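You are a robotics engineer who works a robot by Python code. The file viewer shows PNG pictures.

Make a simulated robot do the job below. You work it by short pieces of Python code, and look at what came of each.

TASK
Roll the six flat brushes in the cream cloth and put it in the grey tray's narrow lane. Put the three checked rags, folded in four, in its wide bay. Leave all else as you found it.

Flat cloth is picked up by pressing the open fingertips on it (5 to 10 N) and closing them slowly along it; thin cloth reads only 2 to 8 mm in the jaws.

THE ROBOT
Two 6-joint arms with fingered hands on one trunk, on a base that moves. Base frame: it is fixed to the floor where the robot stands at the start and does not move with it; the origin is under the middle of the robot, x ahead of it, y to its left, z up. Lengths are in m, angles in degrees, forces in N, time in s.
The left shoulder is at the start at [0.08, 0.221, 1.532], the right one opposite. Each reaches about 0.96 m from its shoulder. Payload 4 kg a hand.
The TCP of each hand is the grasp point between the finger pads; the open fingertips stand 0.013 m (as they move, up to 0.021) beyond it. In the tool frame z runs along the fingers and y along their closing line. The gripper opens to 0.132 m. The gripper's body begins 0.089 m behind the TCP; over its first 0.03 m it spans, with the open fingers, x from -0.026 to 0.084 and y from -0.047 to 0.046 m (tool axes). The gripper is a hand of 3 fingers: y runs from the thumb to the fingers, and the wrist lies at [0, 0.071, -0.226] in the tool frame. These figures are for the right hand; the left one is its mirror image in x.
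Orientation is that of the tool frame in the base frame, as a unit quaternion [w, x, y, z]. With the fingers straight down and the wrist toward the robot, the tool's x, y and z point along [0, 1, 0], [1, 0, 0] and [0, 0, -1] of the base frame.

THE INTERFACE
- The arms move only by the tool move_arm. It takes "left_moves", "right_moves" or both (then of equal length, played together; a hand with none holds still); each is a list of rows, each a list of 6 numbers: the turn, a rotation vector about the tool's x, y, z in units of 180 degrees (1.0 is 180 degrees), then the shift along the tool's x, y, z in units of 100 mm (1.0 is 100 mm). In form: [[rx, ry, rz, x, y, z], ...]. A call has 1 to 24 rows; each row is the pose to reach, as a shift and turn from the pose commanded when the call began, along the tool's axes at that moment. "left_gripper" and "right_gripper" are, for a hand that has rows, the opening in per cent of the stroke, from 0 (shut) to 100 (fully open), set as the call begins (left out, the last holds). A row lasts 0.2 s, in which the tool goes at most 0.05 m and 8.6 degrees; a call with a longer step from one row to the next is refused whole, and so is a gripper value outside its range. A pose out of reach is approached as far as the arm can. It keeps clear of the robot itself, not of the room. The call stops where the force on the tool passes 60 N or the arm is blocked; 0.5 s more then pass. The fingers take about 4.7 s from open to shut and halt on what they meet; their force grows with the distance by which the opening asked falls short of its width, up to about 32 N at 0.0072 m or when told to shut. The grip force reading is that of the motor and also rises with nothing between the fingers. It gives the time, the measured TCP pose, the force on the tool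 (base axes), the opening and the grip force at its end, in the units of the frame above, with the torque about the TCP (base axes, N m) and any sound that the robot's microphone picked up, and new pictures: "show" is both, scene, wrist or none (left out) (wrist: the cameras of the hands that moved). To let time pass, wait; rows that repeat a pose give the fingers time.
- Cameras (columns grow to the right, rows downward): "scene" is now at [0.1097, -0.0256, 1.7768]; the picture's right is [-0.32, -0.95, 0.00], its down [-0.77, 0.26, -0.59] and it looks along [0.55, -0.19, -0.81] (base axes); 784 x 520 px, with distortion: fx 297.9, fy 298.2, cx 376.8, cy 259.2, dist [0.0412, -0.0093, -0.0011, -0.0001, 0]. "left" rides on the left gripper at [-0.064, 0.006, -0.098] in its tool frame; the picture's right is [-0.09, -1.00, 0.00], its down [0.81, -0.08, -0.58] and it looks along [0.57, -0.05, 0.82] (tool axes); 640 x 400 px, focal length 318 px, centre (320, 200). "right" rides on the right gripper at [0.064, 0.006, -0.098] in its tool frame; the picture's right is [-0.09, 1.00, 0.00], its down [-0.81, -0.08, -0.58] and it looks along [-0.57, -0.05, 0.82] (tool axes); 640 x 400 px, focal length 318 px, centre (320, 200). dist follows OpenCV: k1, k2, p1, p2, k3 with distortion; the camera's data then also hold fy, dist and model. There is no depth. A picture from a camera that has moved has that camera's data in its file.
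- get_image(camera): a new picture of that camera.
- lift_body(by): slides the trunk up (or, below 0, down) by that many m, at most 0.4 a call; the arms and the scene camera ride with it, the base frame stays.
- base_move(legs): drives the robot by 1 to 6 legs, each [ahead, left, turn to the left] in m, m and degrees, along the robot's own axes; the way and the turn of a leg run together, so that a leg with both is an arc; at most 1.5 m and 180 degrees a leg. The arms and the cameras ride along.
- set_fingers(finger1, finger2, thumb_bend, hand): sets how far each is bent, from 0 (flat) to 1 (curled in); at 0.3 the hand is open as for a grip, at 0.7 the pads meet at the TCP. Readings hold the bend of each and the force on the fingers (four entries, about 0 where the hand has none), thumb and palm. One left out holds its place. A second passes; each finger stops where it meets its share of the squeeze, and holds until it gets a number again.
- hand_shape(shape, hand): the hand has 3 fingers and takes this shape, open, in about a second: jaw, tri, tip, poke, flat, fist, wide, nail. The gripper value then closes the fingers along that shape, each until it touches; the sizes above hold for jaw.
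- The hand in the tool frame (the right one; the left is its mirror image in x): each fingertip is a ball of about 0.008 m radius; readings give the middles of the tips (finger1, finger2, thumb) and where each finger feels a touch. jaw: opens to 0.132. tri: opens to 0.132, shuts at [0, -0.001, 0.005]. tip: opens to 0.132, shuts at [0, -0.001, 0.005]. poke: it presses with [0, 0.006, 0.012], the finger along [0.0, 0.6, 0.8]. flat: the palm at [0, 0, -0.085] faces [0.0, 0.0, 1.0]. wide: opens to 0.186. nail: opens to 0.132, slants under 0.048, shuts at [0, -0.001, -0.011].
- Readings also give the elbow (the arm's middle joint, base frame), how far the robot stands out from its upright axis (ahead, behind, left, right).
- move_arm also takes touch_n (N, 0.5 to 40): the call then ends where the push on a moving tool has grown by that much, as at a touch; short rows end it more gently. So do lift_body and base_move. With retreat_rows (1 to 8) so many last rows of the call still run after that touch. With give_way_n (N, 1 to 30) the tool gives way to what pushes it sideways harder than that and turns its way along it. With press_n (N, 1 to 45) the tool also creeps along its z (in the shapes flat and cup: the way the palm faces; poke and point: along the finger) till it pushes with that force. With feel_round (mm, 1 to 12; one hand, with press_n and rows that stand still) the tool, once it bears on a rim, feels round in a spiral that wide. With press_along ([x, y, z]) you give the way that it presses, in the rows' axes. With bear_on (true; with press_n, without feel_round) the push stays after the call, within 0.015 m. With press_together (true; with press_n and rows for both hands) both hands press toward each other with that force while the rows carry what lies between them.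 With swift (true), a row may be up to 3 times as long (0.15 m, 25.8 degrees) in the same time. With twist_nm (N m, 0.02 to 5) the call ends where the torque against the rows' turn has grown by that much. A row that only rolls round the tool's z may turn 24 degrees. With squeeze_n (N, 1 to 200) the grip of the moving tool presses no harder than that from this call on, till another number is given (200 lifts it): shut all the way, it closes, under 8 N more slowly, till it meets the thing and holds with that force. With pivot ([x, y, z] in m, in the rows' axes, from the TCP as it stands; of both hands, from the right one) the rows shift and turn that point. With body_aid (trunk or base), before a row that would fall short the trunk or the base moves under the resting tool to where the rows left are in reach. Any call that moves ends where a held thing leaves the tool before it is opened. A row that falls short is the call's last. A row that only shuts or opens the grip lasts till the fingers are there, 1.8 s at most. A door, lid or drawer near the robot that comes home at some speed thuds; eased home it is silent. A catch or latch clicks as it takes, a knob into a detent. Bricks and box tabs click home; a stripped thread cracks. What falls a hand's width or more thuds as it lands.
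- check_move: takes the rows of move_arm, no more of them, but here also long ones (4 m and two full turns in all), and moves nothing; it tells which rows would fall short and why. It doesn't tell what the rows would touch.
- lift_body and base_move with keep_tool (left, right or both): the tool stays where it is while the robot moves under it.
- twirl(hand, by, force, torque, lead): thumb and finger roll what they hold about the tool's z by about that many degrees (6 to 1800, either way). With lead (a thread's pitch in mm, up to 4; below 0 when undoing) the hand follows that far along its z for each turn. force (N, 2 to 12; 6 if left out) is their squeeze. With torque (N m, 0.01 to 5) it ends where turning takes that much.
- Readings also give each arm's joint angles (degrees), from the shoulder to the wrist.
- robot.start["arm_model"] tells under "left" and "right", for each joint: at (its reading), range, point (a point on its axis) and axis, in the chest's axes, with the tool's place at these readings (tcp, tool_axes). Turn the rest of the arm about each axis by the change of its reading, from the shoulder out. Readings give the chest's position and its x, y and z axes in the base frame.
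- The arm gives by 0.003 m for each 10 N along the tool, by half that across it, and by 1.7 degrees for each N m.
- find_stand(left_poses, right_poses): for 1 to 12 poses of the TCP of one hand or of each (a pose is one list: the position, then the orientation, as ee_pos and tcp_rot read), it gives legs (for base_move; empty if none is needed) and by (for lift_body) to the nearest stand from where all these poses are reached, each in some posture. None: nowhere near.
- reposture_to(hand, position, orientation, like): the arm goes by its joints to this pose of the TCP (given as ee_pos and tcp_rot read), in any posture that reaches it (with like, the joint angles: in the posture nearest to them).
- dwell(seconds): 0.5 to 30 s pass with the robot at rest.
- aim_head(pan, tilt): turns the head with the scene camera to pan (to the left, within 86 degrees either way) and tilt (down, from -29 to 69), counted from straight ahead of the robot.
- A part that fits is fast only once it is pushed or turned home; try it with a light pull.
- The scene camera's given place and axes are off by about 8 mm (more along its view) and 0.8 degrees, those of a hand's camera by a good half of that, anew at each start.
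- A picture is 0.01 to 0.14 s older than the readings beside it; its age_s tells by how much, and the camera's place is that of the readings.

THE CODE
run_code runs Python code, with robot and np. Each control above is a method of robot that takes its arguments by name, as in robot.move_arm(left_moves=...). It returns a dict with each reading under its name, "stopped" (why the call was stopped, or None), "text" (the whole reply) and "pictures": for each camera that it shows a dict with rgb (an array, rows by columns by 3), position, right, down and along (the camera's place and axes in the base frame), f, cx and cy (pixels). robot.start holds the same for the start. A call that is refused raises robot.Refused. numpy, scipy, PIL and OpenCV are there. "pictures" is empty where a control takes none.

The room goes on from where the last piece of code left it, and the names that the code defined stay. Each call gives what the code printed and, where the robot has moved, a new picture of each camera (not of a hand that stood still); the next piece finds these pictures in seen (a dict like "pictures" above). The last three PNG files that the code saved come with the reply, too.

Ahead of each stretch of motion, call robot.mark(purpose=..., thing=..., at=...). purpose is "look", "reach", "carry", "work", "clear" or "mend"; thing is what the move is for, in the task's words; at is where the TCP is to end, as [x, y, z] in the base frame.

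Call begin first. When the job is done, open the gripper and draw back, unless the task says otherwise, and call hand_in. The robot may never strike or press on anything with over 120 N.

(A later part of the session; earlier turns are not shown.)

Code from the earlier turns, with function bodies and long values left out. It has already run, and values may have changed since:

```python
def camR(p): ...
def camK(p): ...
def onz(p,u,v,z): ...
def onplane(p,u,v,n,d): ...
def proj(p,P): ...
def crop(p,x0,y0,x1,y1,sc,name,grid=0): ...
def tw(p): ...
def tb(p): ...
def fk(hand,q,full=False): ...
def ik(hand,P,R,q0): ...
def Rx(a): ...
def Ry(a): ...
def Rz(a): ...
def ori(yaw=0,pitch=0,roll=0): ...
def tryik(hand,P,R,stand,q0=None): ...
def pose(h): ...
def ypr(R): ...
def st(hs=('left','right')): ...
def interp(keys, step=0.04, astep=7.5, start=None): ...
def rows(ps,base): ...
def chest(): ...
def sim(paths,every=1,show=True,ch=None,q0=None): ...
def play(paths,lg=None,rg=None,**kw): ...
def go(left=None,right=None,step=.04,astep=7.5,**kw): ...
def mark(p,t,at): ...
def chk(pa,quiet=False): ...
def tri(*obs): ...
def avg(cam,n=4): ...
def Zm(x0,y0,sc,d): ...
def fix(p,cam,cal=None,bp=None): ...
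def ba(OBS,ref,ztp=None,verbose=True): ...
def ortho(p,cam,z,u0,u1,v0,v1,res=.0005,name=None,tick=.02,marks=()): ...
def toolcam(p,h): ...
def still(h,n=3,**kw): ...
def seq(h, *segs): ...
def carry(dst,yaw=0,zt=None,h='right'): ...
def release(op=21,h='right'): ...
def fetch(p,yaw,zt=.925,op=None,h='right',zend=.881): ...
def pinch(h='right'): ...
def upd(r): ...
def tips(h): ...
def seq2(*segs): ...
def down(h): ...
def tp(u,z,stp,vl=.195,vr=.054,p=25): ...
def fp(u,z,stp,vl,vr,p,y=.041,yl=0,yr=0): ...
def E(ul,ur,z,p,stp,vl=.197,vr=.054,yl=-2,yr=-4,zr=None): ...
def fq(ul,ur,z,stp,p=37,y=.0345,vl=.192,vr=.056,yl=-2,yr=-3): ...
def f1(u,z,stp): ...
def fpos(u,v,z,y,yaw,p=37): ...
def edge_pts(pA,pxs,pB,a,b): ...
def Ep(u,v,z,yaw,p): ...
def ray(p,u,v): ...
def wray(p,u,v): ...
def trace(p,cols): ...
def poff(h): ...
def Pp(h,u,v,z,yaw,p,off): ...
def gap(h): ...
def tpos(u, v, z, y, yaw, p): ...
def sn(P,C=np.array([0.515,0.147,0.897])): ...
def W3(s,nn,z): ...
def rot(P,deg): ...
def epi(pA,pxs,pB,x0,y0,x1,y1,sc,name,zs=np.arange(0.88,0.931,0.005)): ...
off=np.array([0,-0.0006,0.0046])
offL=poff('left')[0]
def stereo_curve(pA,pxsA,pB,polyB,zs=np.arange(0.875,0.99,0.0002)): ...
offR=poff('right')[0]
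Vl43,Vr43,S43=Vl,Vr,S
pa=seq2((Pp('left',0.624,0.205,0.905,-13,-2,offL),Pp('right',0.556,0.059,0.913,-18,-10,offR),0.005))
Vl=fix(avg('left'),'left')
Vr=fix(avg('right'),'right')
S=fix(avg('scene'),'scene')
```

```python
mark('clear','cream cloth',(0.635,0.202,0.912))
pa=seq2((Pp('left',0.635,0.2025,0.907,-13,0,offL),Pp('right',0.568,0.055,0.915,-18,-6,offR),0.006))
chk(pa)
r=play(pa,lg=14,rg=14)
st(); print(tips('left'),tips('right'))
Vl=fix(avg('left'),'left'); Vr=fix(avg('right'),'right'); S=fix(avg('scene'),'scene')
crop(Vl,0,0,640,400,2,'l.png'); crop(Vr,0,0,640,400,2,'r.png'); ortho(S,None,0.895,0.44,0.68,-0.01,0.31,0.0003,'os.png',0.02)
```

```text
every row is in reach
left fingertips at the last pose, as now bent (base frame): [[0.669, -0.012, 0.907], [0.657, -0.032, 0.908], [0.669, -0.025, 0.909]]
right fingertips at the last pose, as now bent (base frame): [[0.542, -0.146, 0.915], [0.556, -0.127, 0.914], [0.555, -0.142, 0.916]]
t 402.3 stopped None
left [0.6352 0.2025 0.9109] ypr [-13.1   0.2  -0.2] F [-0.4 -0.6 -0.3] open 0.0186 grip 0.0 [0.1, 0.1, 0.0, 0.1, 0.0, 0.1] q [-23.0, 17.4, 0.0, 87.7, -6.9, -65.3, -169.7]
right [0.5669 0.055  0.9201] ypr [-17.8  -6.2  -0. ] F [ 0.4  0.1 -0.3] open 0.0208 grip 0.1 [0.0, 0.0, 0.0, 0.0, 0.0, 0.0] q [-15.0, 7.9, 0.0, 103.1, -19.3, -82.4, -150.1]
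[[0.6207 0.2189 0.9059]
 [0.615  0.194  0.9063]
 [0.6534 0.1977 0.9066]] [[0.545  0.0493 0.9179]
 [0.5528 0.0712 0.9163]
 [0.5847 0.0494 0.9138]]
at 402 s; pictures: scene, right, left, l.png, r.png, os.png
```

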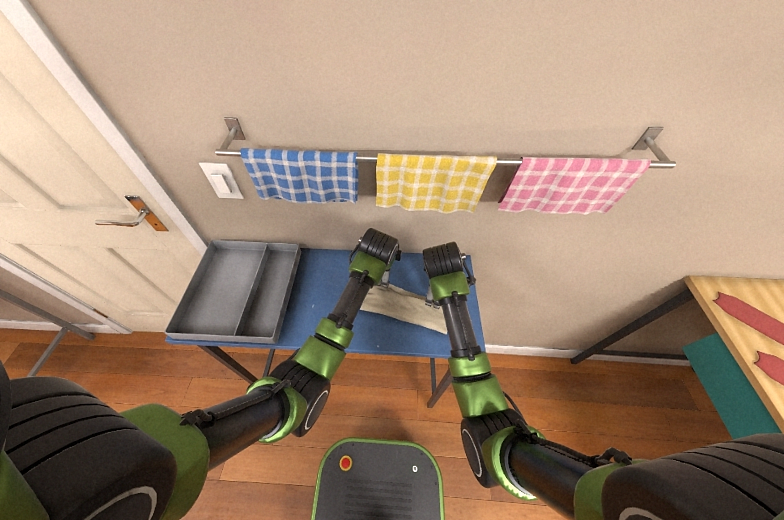

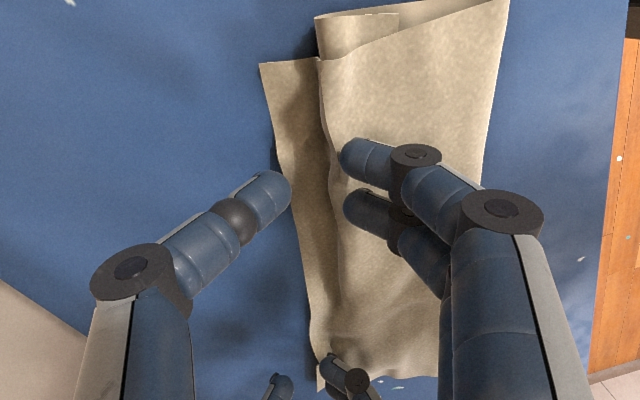

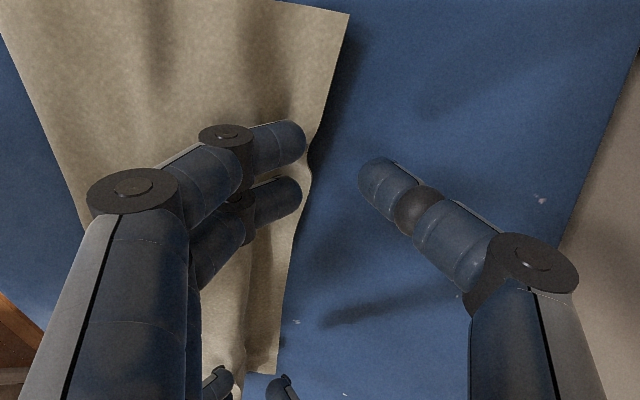

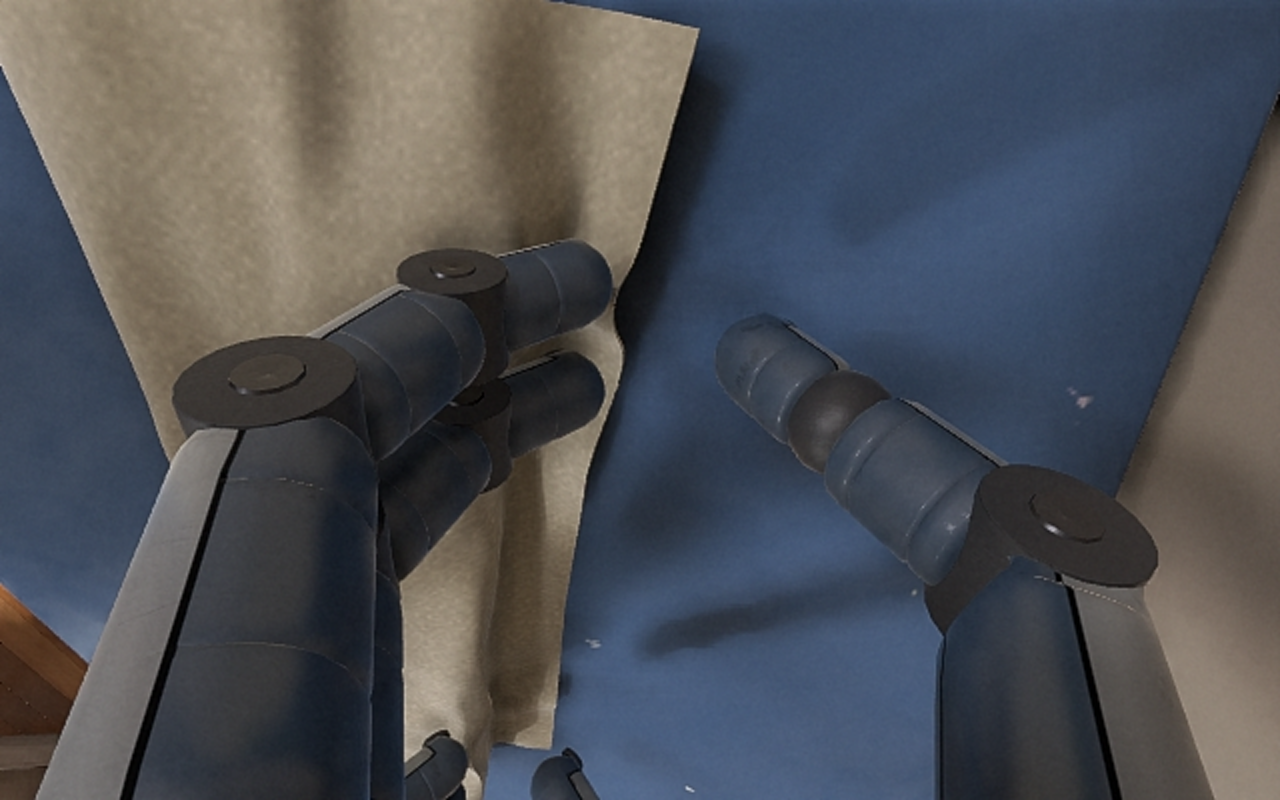

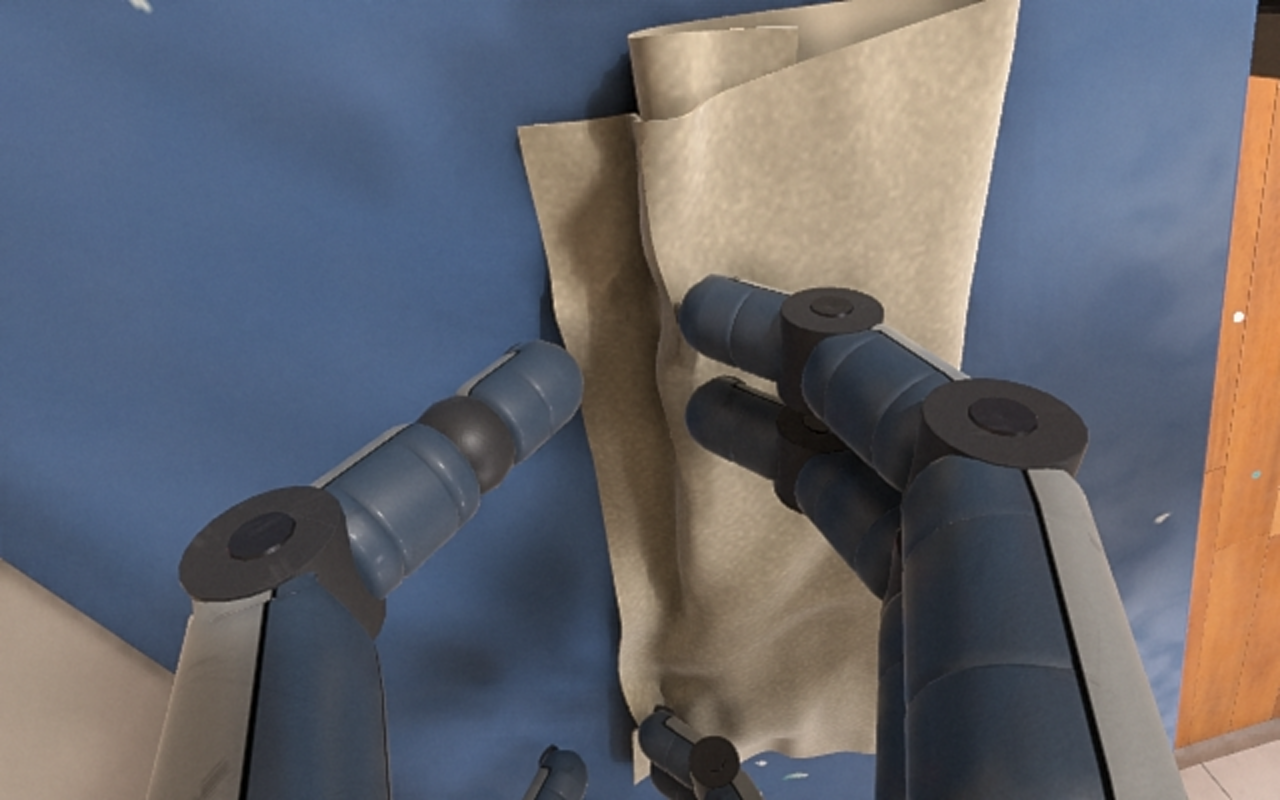

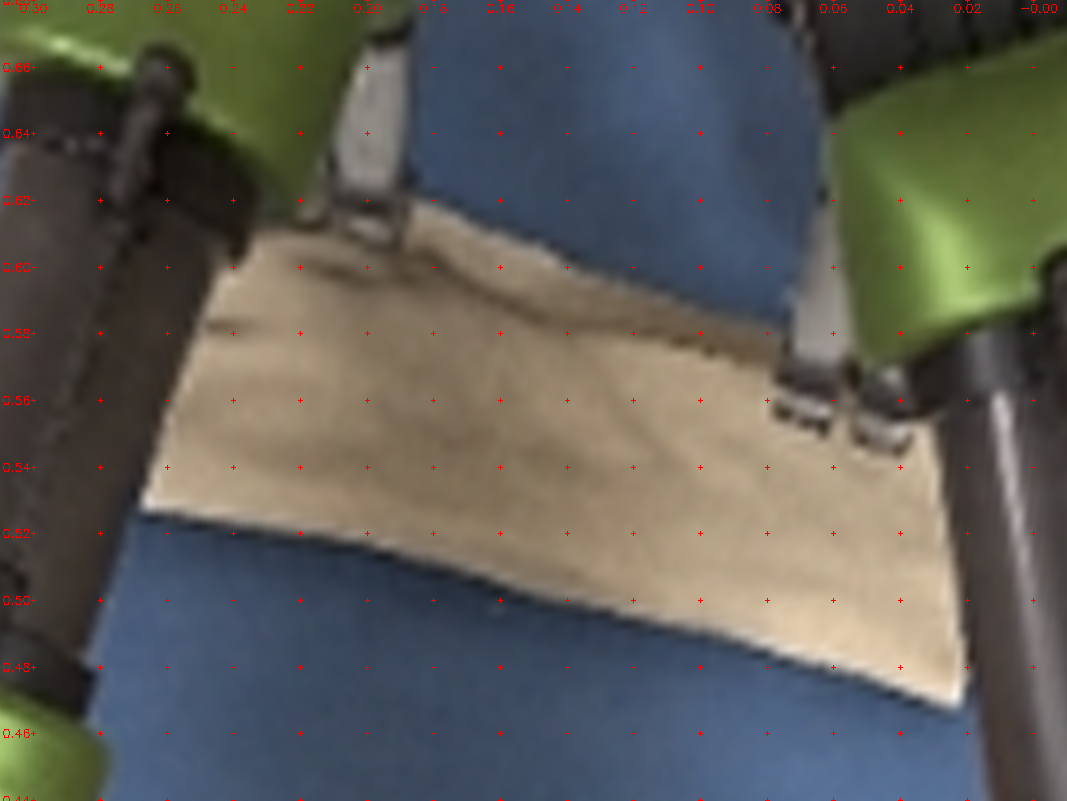

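```python
Vl45,Vr45,S45=Vl,Vr,S
ortho(Vr,None,0.89,0.44,0.68,-0.02,0.30,0.0003,'or.png',0.02)
ortho(Vl,None,0.89,0.44,0.68,-0.02,0.30,0.0003,'ol.png',0.02)
print('tail corner R',tri((Vl,276,374),(Vr,259,63)))
print('tail corner L',tri((Vl,349,14),(Vr,317,391)))
```

```text
tail corner R (array([0.5693, 0.0067, 0.8848]), [0.6, 1.2])
tail corner L (array([0.6471, 0.2496, 0.8885]), [1.0, 0.4])
at 402 s; pictures: or.png, ol.png
```

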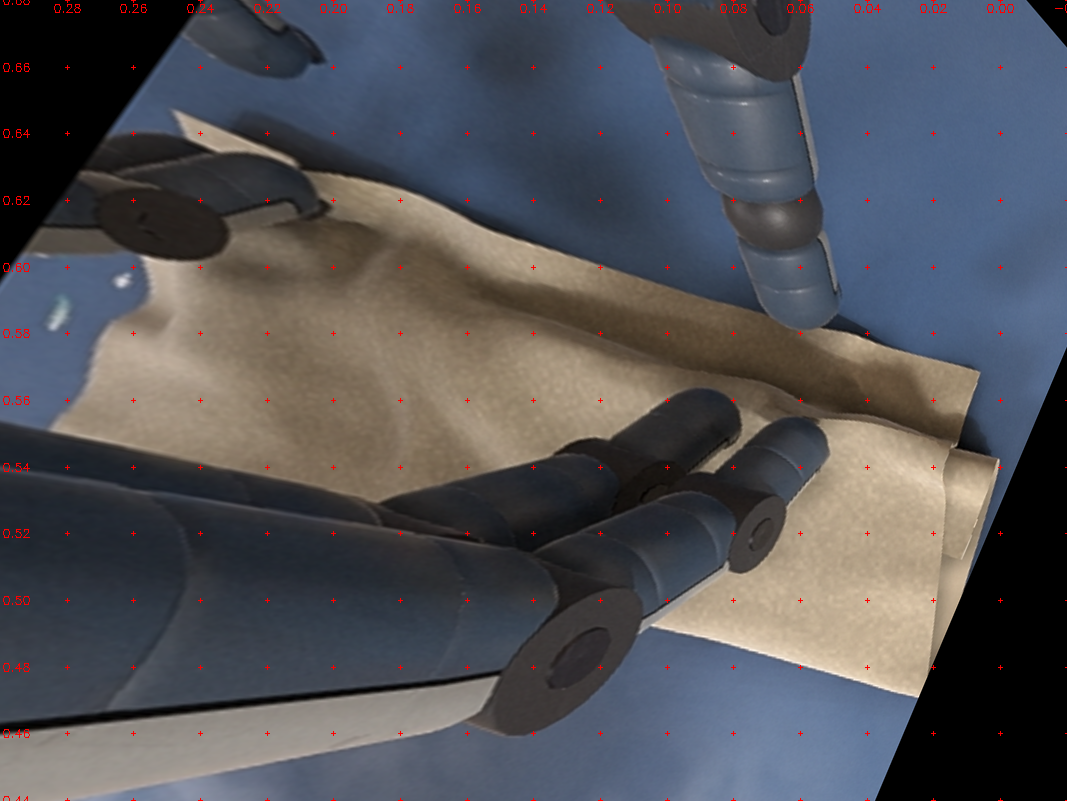

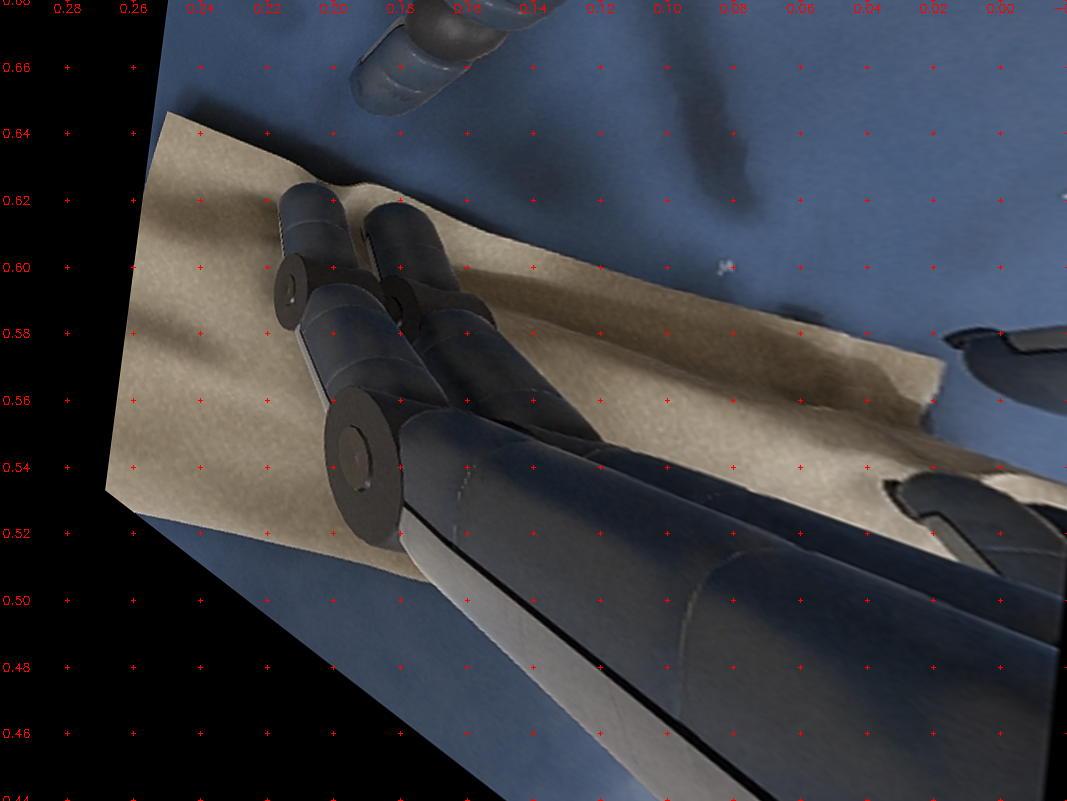

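```python
mark('work','cream cloth',(0.556,0.194,0.897))
yL,yR=-11.5,-14
cL=np.array([0.556,0.194]); cR=np.array([0.524,0.080])
pa=seq2((Pp('left',0.630,0.202,0.930,-12,1,off),Pp('right',0.563,0.058,0.934,-17,-3,off),0.025))
r=play(pa)
pa=seq2((Pp('left',0.585,0.197,0.940,yL,1,off),Pp('right',0.540,0.072,0.940,yR,0,off),0.025),
        (Pp('left',*cL,0.930,yL,0.5,off),Pp('right',*cR,0.930,yR,0,off),0.015),
        (Pp('left',*cL,0.8925,yL,0.3,off),Pp('right',*cR,0.8925,yR,0,off),0.012))
chk(pa)
r=play(pa,lg=74,rg=72)
st(); print(tips('left'),tips('right'))
Vl=fix(avg('left'),'left'); Vr=fix(avg('right'),'right'); S=fix(avg('scene'),'scene')
crop(Vl,0,0,640,400,2,'l.png'); crop(Vr,0,0,640,400,2,'r.png')
```

```text
every row is in reach
left fingertips at the last pose, as now bent (base frame): [[0.581, 0.014, 0.892], [0.567, -0.006, 0.892], [0.605, -0.015, 0.894]]
right fingertips at the last pose, as now bent (base frame): [[0.5, -0.102, 0.892], [0.512, -0.081, 0.892], [0.536, -0.111, 0.893]]
t 406.3 stopped None
left [0.5552 0.1945 0.8981] ypr [-11.5   0.1  -0.1] F [ 0.3 -0.1 -0.2] open 0.0966 grip 0.1 [0.0, 0.0, 0.1, 0.0, 0.0, 0.1] q [-28.4, 6.9, 0.0, 99.6, -11.5, -67.9, -162.6]
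right [0.5238 0.0802 0.8971] ypr [-13.8   0.2   0.3] F [-0.8 -0.1 -0.3] open 0.0947 grip 0.1 [0.1, 0.0, 0.0, 0.0, 0.0, 0.0] q [-20.8, -2.0, 0.0, 109.6, -22.4, -74.0, -145.3]
[[0.5022 0.2177 0.8935]
 [0.4962 0.1941 0.8936]
 [0.6117 0.1829 0.8942]] [[0.4673 0.0815 0.8915]
 [0.473  0.1047 0.892 ]
 [0.5783 0.0661 0.8931]]
at 406 s; pictures: scene, right, left, l.png, r.png
```

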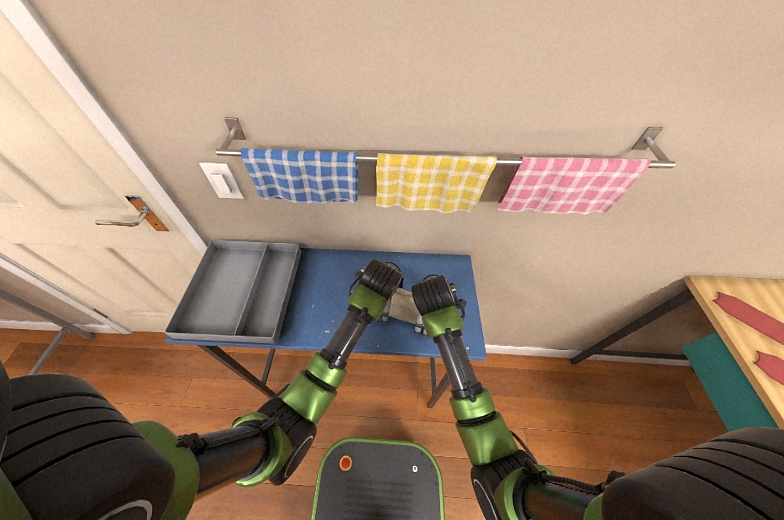

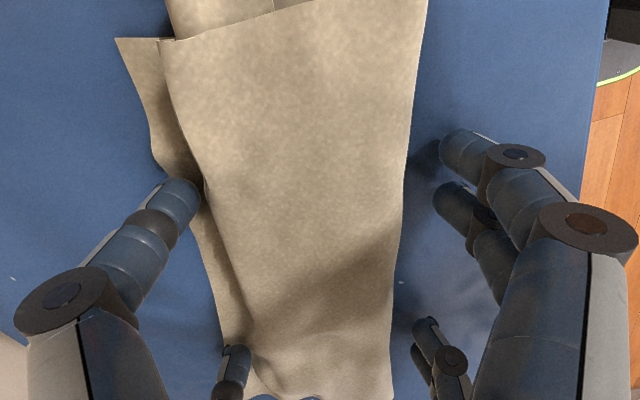

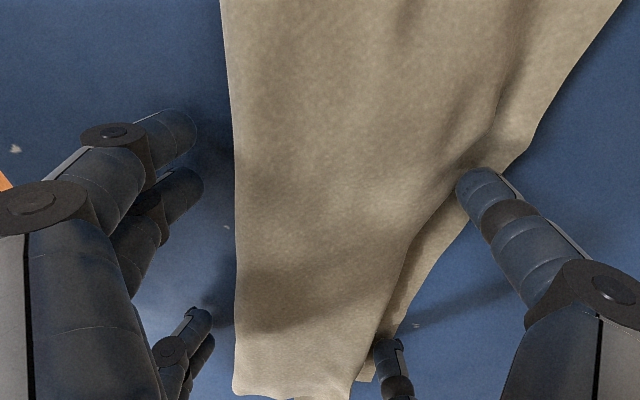

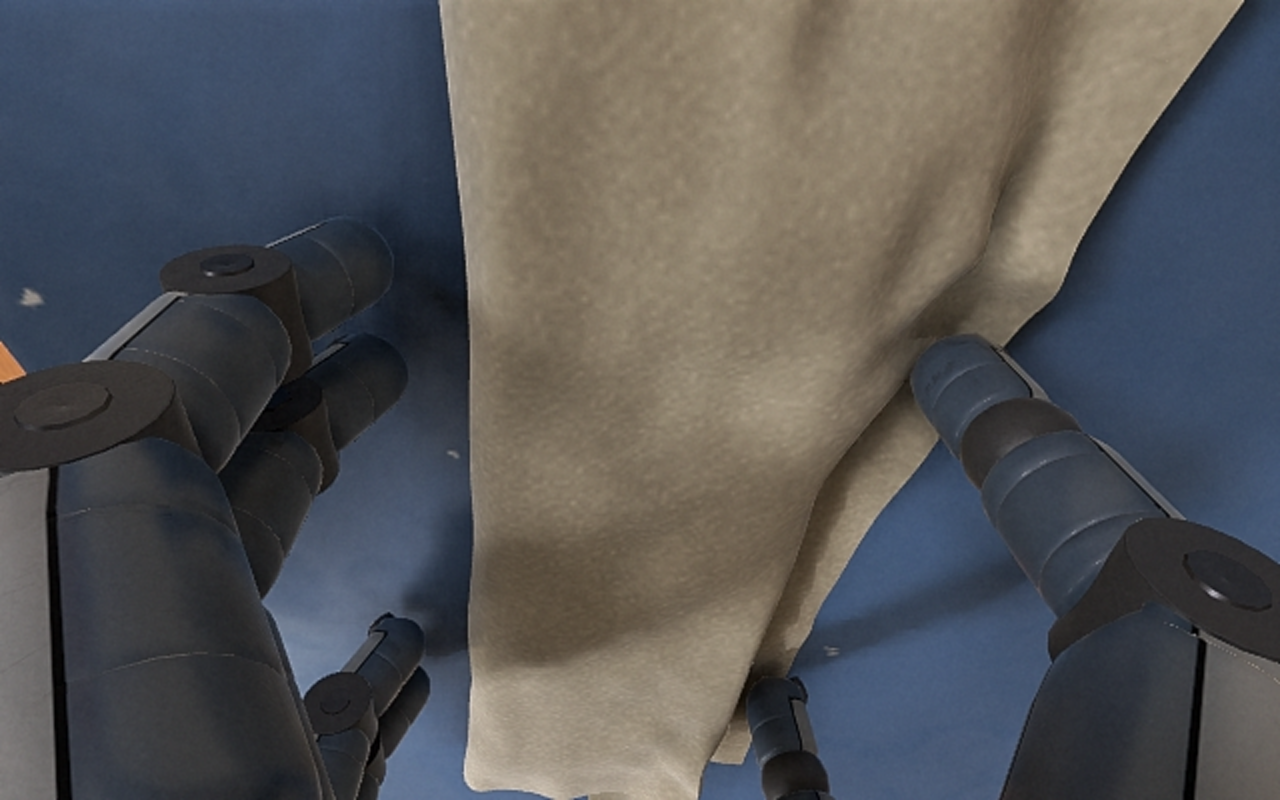

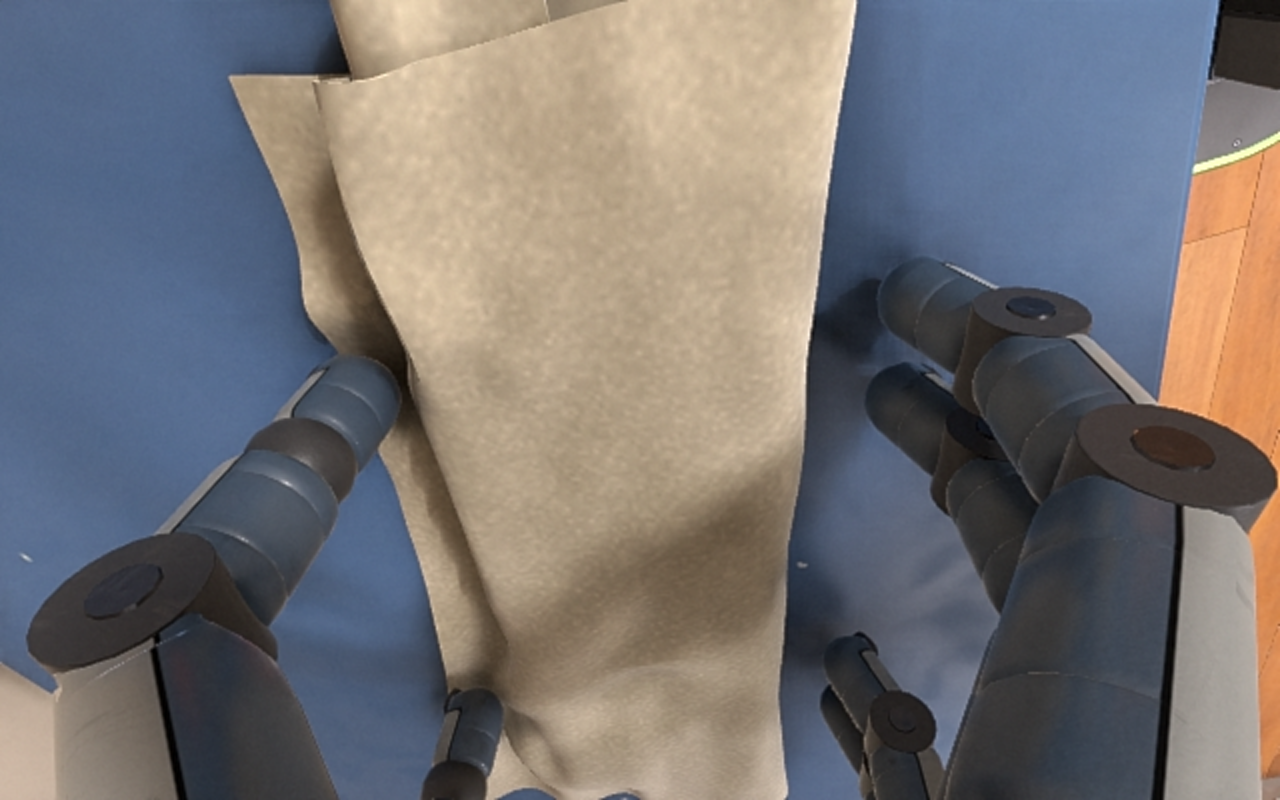

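```python
def dirv(y): return np.array([np.cos(np.radians(y)),np.sin(np.radians(y))])
cL1=cL-0.009*dirv(yL); cR1=cR-0.009*dirv(yR)
pa=seq2((Pp('left',*cL1,0.8915,yL,0.3,off),Pp('right',*cR1,0.8925,yR,0,off),0.0013))
print({h:len(pa[h]) for h in pa})
r=play(pa,lg=41,rg=39,squeeze_n=8)
st(); print(tips('left'),tips('right'))
Vl=fix(avg('left'),'left'); Vr=fix(avg('right'),'right'); S=fix(avg('scene'),'scene')
crop(Vl,0,0,640,400,2,'l.png'); crop(Vr,0,0,640,400,2,'r.png')
```

```text
{'left': 8, 'right': 8}
t 408.5 stopped None
left [0.5472 0.1958 0.8961] ypr [-11.5   0.2  -0.1] F [ 0.1 -0.6  0.2] open 0.0406 grip 0.7 [0.0, 0.0, 0.1, 0.0, 0.0, 0.0] q [-28.9, 5.5, 0.0, 100.9, -12.0, -67.7, -162.2]
right [0.5151 0.0824 0.8967] ypr [-13.8   0.3  -0.2] F [-0.1 -0.  -0.2] open 0.04 grip 0.7 [0.1, 0.1, 0.0, 0.0, 0.0, 0.0] q [-21.9, -3.0, 0.0, 110.6, -23.4, -74.5, -144.5]
[[0.5229 0.2131 0.8912]
 [0.5168 0.1893 0.8911]
 [0.5764 0.1902 0.8921]] [[0.4857 0.0775 0.8916]
 [0.4904 0.1005 0.8916]
 [0.5417 0.0758 0.8927]]
at 409 s; pictures: scene, right, left, l.png, r.png
```

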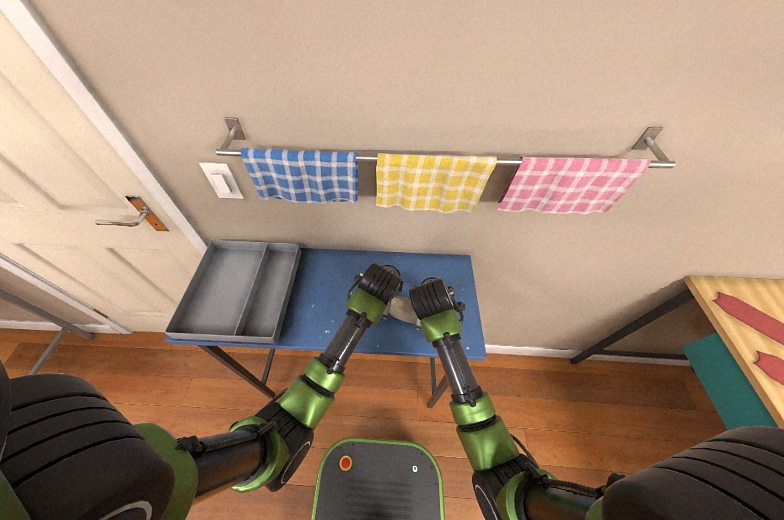

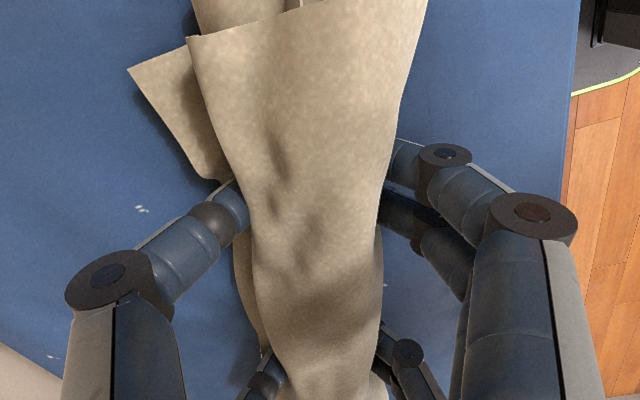

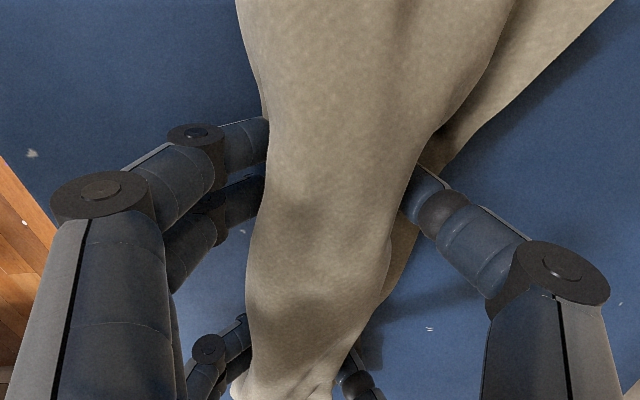

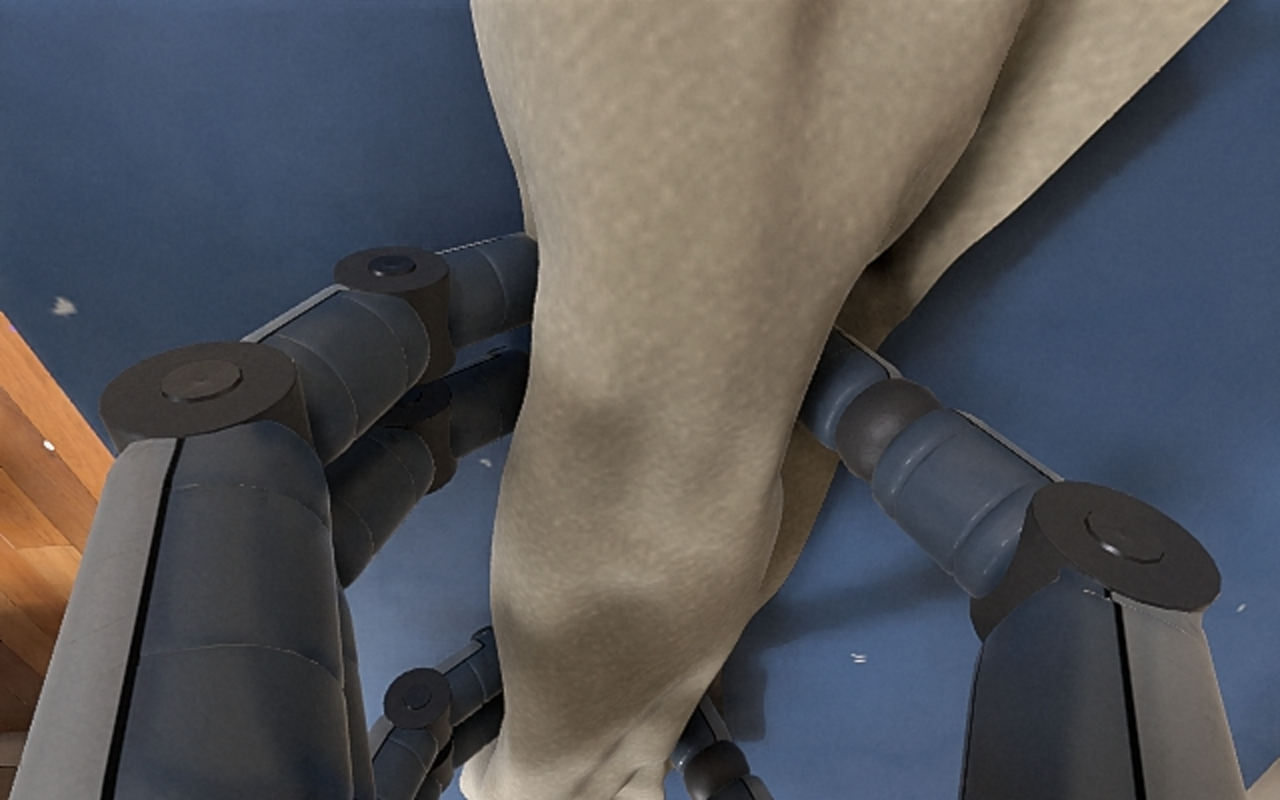

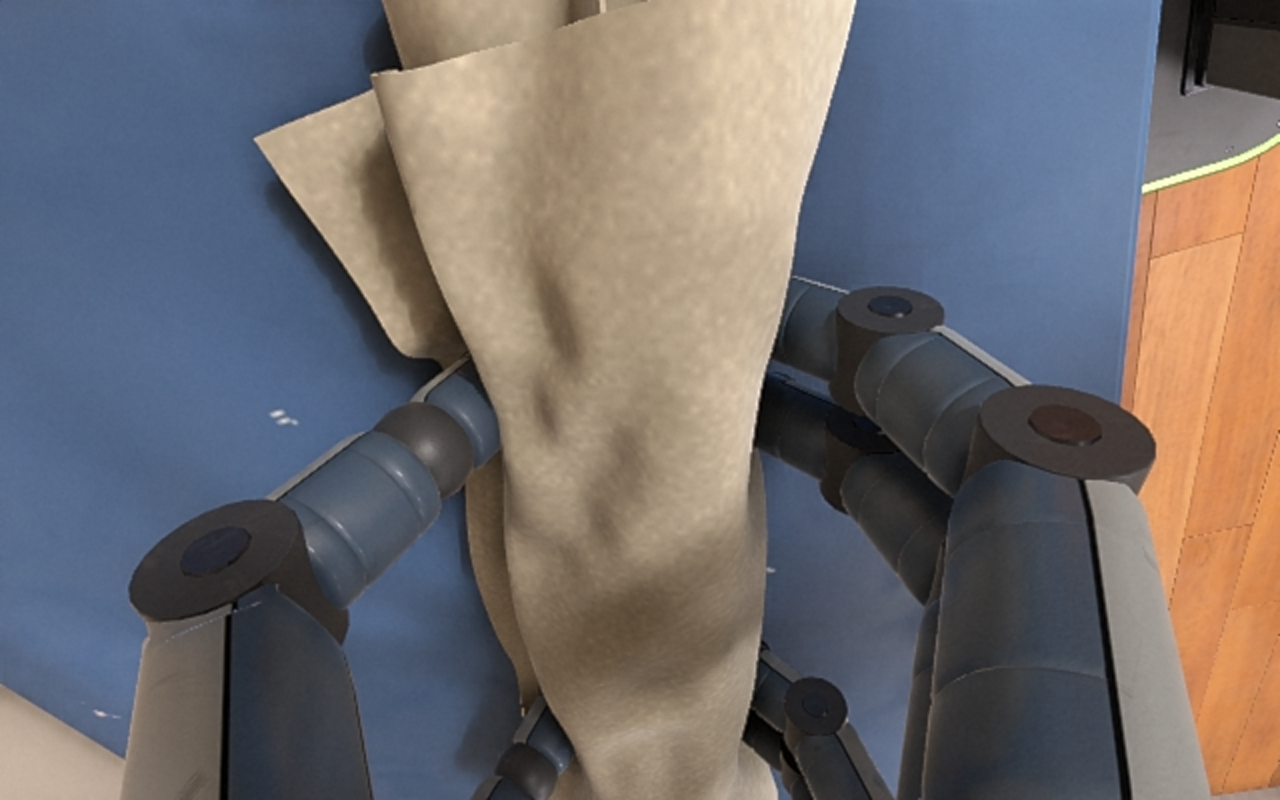

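```python
Vl46,Vr46=Vl,Vr
TL,TR=tips('left'),tips('right')
fL=(TL[0]+TL[1])/2; fR=(TR[0]+TR[1])/2
yl_=gap('left')/2; yr_=gap('right')/2
print(fL,fR,yl_,yr_, fpos(*fL,yl_,yL,0.2)[0], pose('left')[0])
segs=[]
for p_,b_ in [(13,0.000),(26,0.002),(37,0.005)]:
    a1=fL[:2]-b_*dirv(yL); a2=fR[:2]-b_*dirv(yR)
    segs.append((fpos(*a1,0.892,yl_,yL,p_),fpos(*a2,0.892,yr_,yR,p_),0.003))
pa=seq2(*segs)
print({h:len(pa[h]) for h in pa})
chk(pa)
```

```text
[0.5199 0.2012 0.8911] [0.4881 0.089  0.8916] 0.0288 0.0276 [0.5481 0.1955 0.8962] [0.5472 0.1958 0.8961]
{'left': 9, 'right': 9}
every row is in reach
left fingertips at the last pose, as now bent (base frame): [[0.559, 0.027, 0.893], [0.547, 0.006, 0.89], [0.591, -0.009, 0.926]]
right fingertips at the last pose, as now bent (base frame): [[0.479, -0.088, 0.89], [0.491, -0.067, 0.894], [0.52, -0.104, 0.925]]
at 409 s; pictures: scene
```

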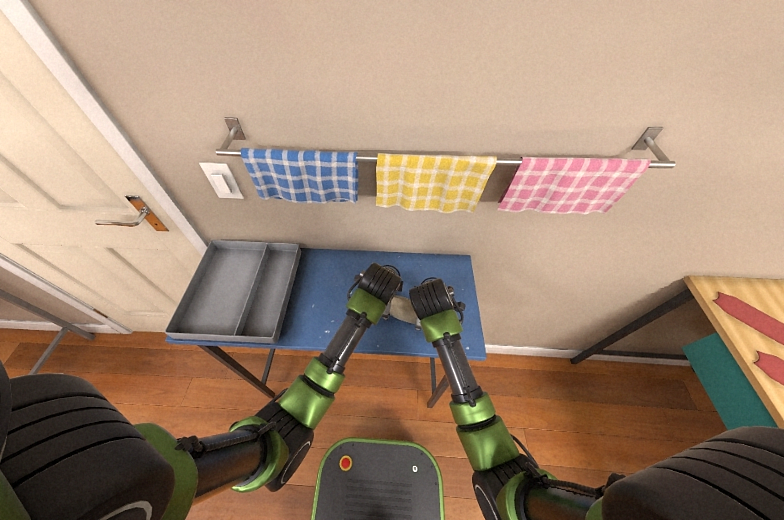

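```python
mark('work','cream cloth',(0.536,0.198,0.913))
r=play(pa)
st(); print(tips('left'),tips('right'))
Vl=fix(avg('left'),'left'); Vr=fix(avg('right'),'right'); S=fix(avg('scene'),'scene')
crop(Vl,0,0,640,400,2,'l.png'); crop(Vr,0,0,640,400,2,'r.png'); crop(S,330,250,490,370,7,'s.png')
```

```text
STOPPED stopped in row 9 (left hand): the held thing left the tool; the commanded pose is now the measured one
t 410.9 stopped stopped in row 9 (left hand): the held thing left the tool; the commanded pose is now the measured one
left [0.5343 0.1962 0.9132] ypr [-11.7  37.3   0. ] F [ 0.9 -0.4  0.5] open 0.0509 grip 0.0 [0.1, 1.1, 0.0, 0.0, 0.1, 0.0] q [-41.0, -12.1, 0.0, 107.4, -60.4, -37.8, -124.6]
right [0.5013 0.0838 0.9121] ypr [-14.2  36.7   0. ] F [-6.2 -0.6  0.4] open 0.0406 grip 0.0 [0.1, 0.1, 0.1, 0.0, 0.0, 0.0] q [-34.3, -22.0, 0.0, 115.4, -67.4, -46.8, -99.6]
[[0.5132 0.2145 0.8915]
 [0.5097 0.1909 0.8884]
 [0.5642 0.1897 0.9299]] [[0.4804 0.0792 0.8914]
 [0.4845 0.102  0.8935]
 [0.5258 0.0772 0.9254]]
at 411 s; pictures: scene, right, left, l.png, r.png, s.png
```

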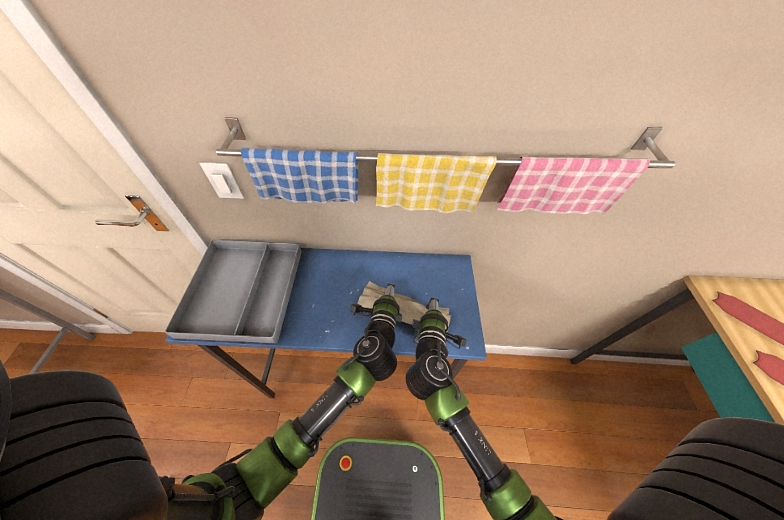

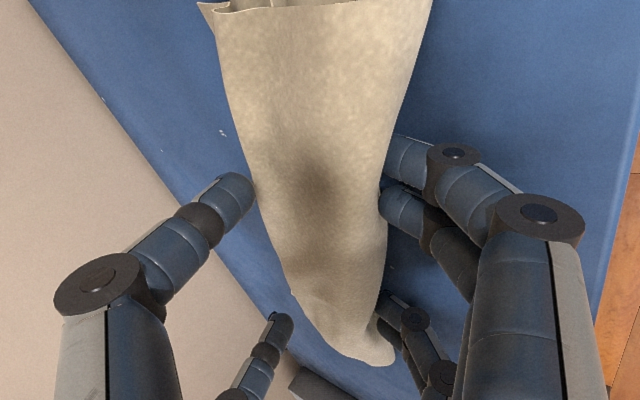

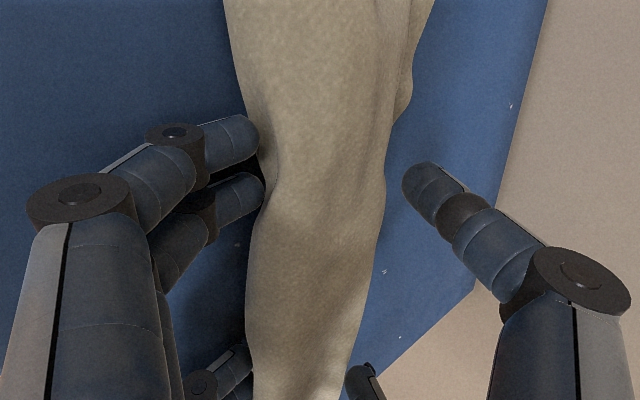

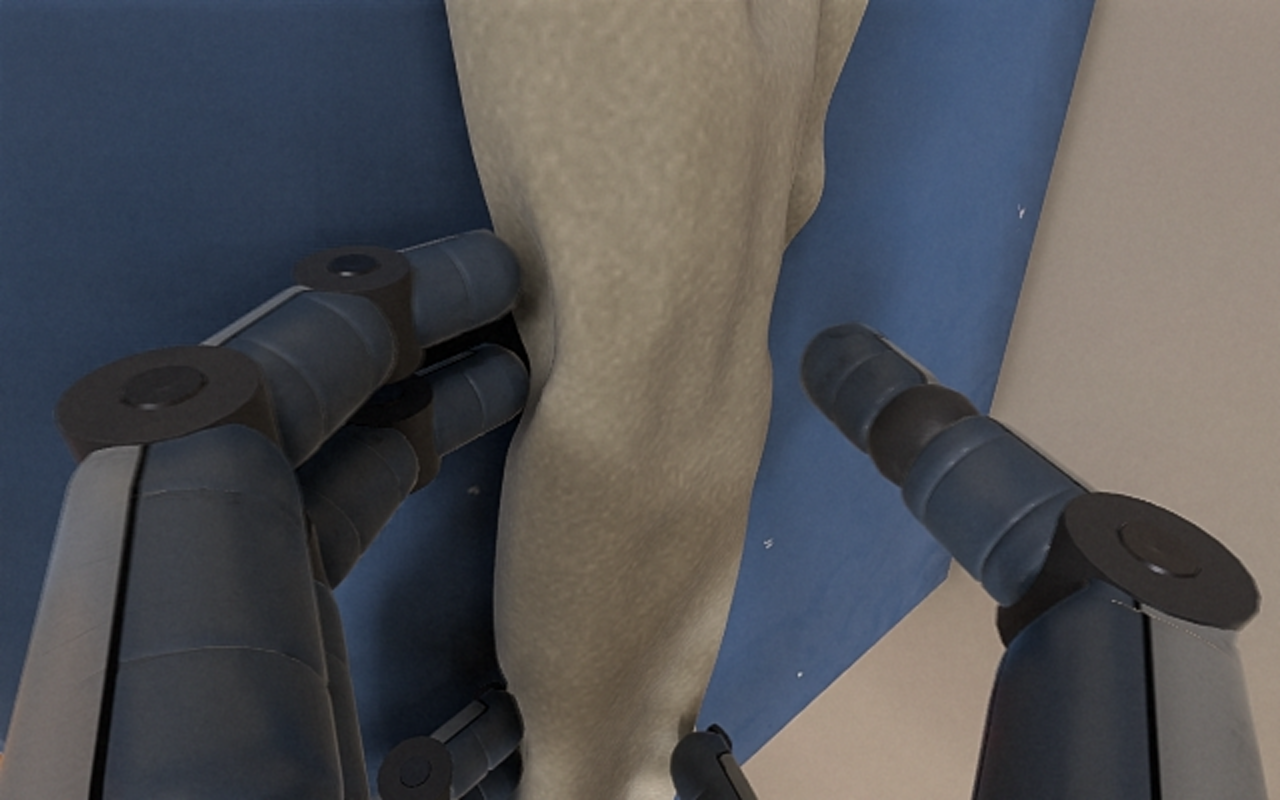

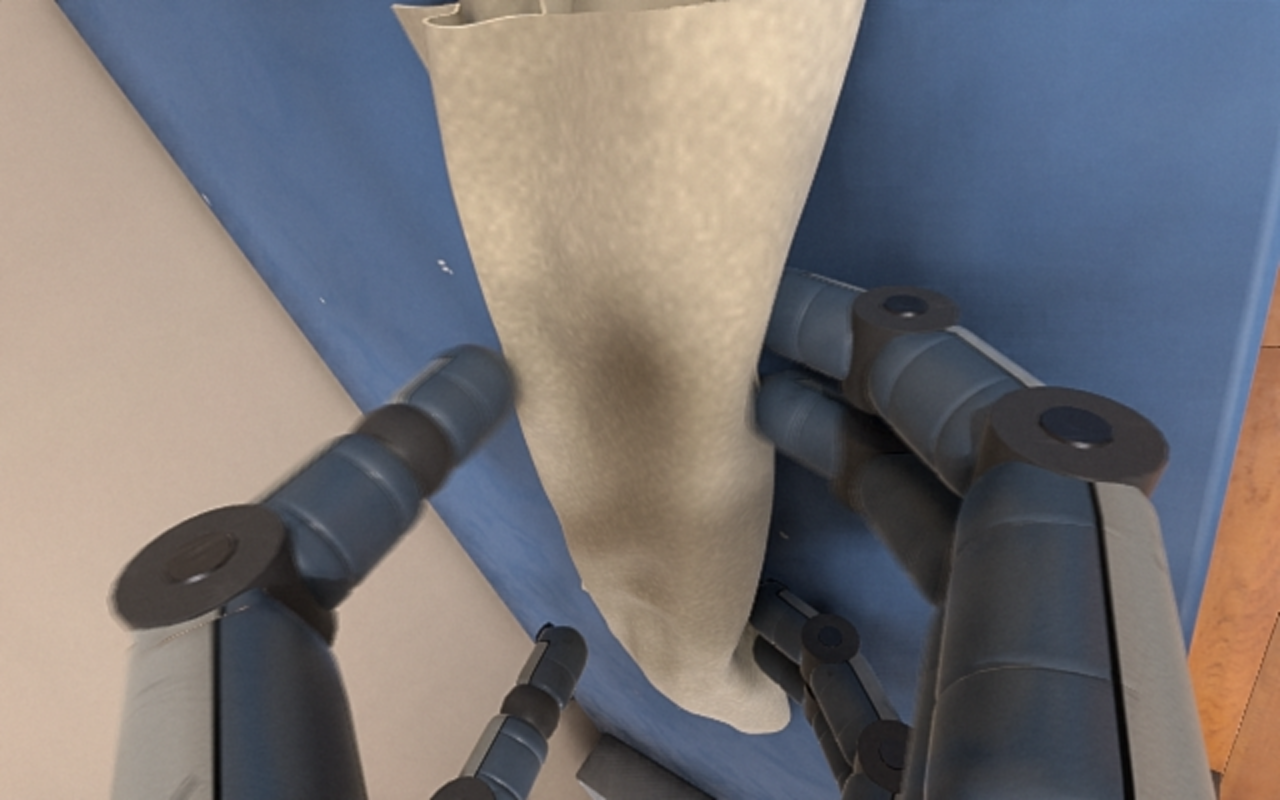

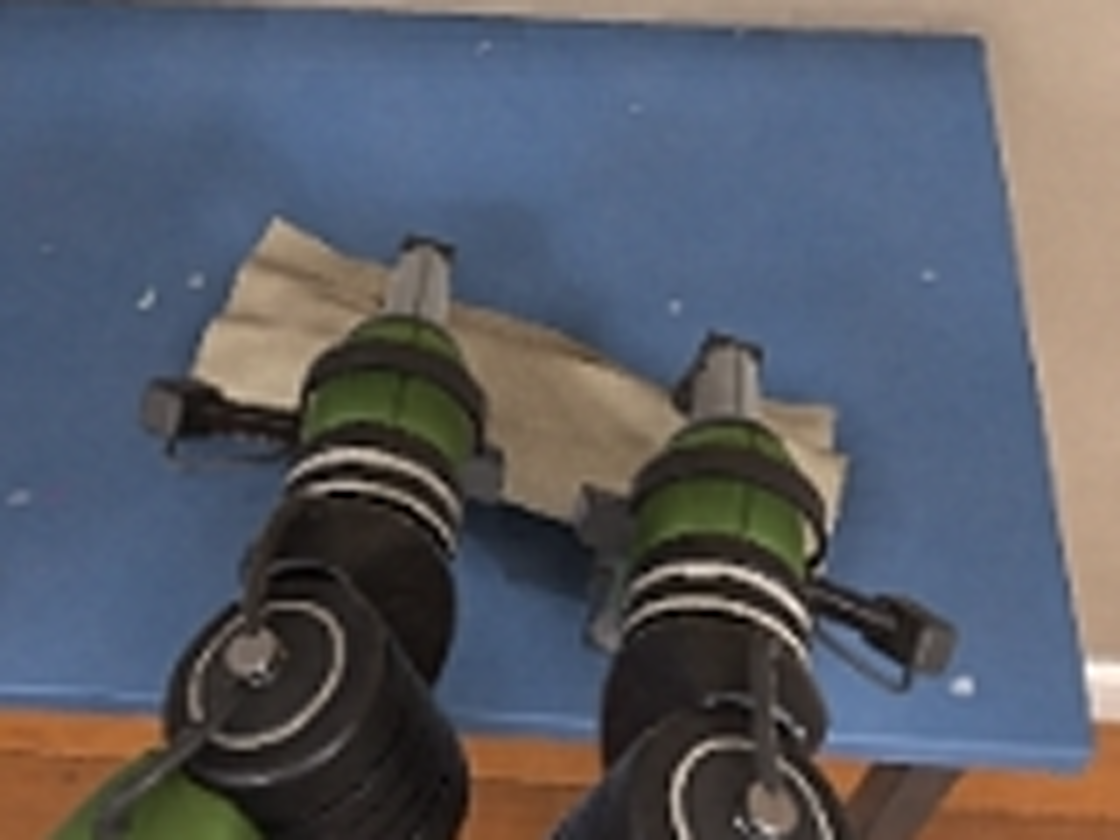

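```python
mark('clear','cream cloth',(0.52,0.20,0.96))
y2=0.58*0.132/2+0.008
a1=np.array([0.5115,0.2027]); a2=np.array([0.480,0.091])
# first rise a little so that the opening fingers clear the table
pa=seq2((fpos(*(a1-0.002*dirv(yL)),0.8985,0.0335,yL,35),fpos(*(a2-0.002*dirv(yR)),0.899,0.0335,yR,35),0.02))
r=play(pa)
segs=[(fpos(*(a1-0.016*dirv(yL)),0.896,y2,yL,31),fpos(*(a2-0.016*dirv(yR)),0.896,y2,yR,31),0.006),
      (fpos(*(a1-0.020*dirv(yL)),0.915,y2,yL,22),fpos(*(a2-0.020*dirv(yR)),0.915,y2,yR,22),0.015),
      (Pp('left',0.535,0.205,0.965,yL,10,off),Pp('right',0.495,0.05,0.975,yR,12,off),0.025)]
pa=seq2(*segs)
chk(pa)
r=play(pa,lg=58,rg=58,squeeze_n=200)
st(); print(tips('left'),tips('right'))
Vl=fix(avg('left'),'left'); Vr=fix(avg('right'),'right'); S=fix(avg('scene'),'scene')
crop(Vl,0,0,640,400,2,'l.png'); crop(Vr,0,0,640,400,2,'r.png'); crop(S,330,250,490,370,7,'s.png')
```

```text
every row is in reach
left fingertips at the last pose, as now bent (base frame): [[0.549, 0.041, 0.958], [0.536, 0.021, 0.957], [0.603, -0.005, 0.971]]
right fingertips at the last pose, as now bent (base frame): [[0.448, -0.111, 0.967], [0.462, -0.091, 0.968], [0.511, -0.138, 0.983]]
t 413.9 stopped None
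left [0.5337 0.2056 0.9695] ypr [-11.6   9.9   0.2] F [-0.2 -0.6 -1. ] open 0.0752 grip 0.1 [0.0, 0.0, 0.0, 0.0, 0.1, 0.0] q [-31.4, 0.8, 0.0, 116.5, -17.4, -70.3, -162.5]
right [0.4935 0.0498 0.9792] ypr [-13.9  12.    0. ] F [-2.1 -0.  -0.4] open 0.0752 grip 0.1 [0.0, 0.1, 0.0, 0.1, 0.0, 0.0] q [-20.6, -11.4, 0.0, 129.9, -25.7, -73.1, -147.1]
[[0.4928 0.2267 0.9573]
 [0.488  0.2035 0.9569]
 [0.5801 0.1963 0.9732]] [[0.4483 0.0495 0.9643]
 [0.4532 0.0718 0.9654]
 [0.5383 0.0386 0.9852]]
at 414 s; pictures: scene, right, left, l.png, r.png, s.png
```

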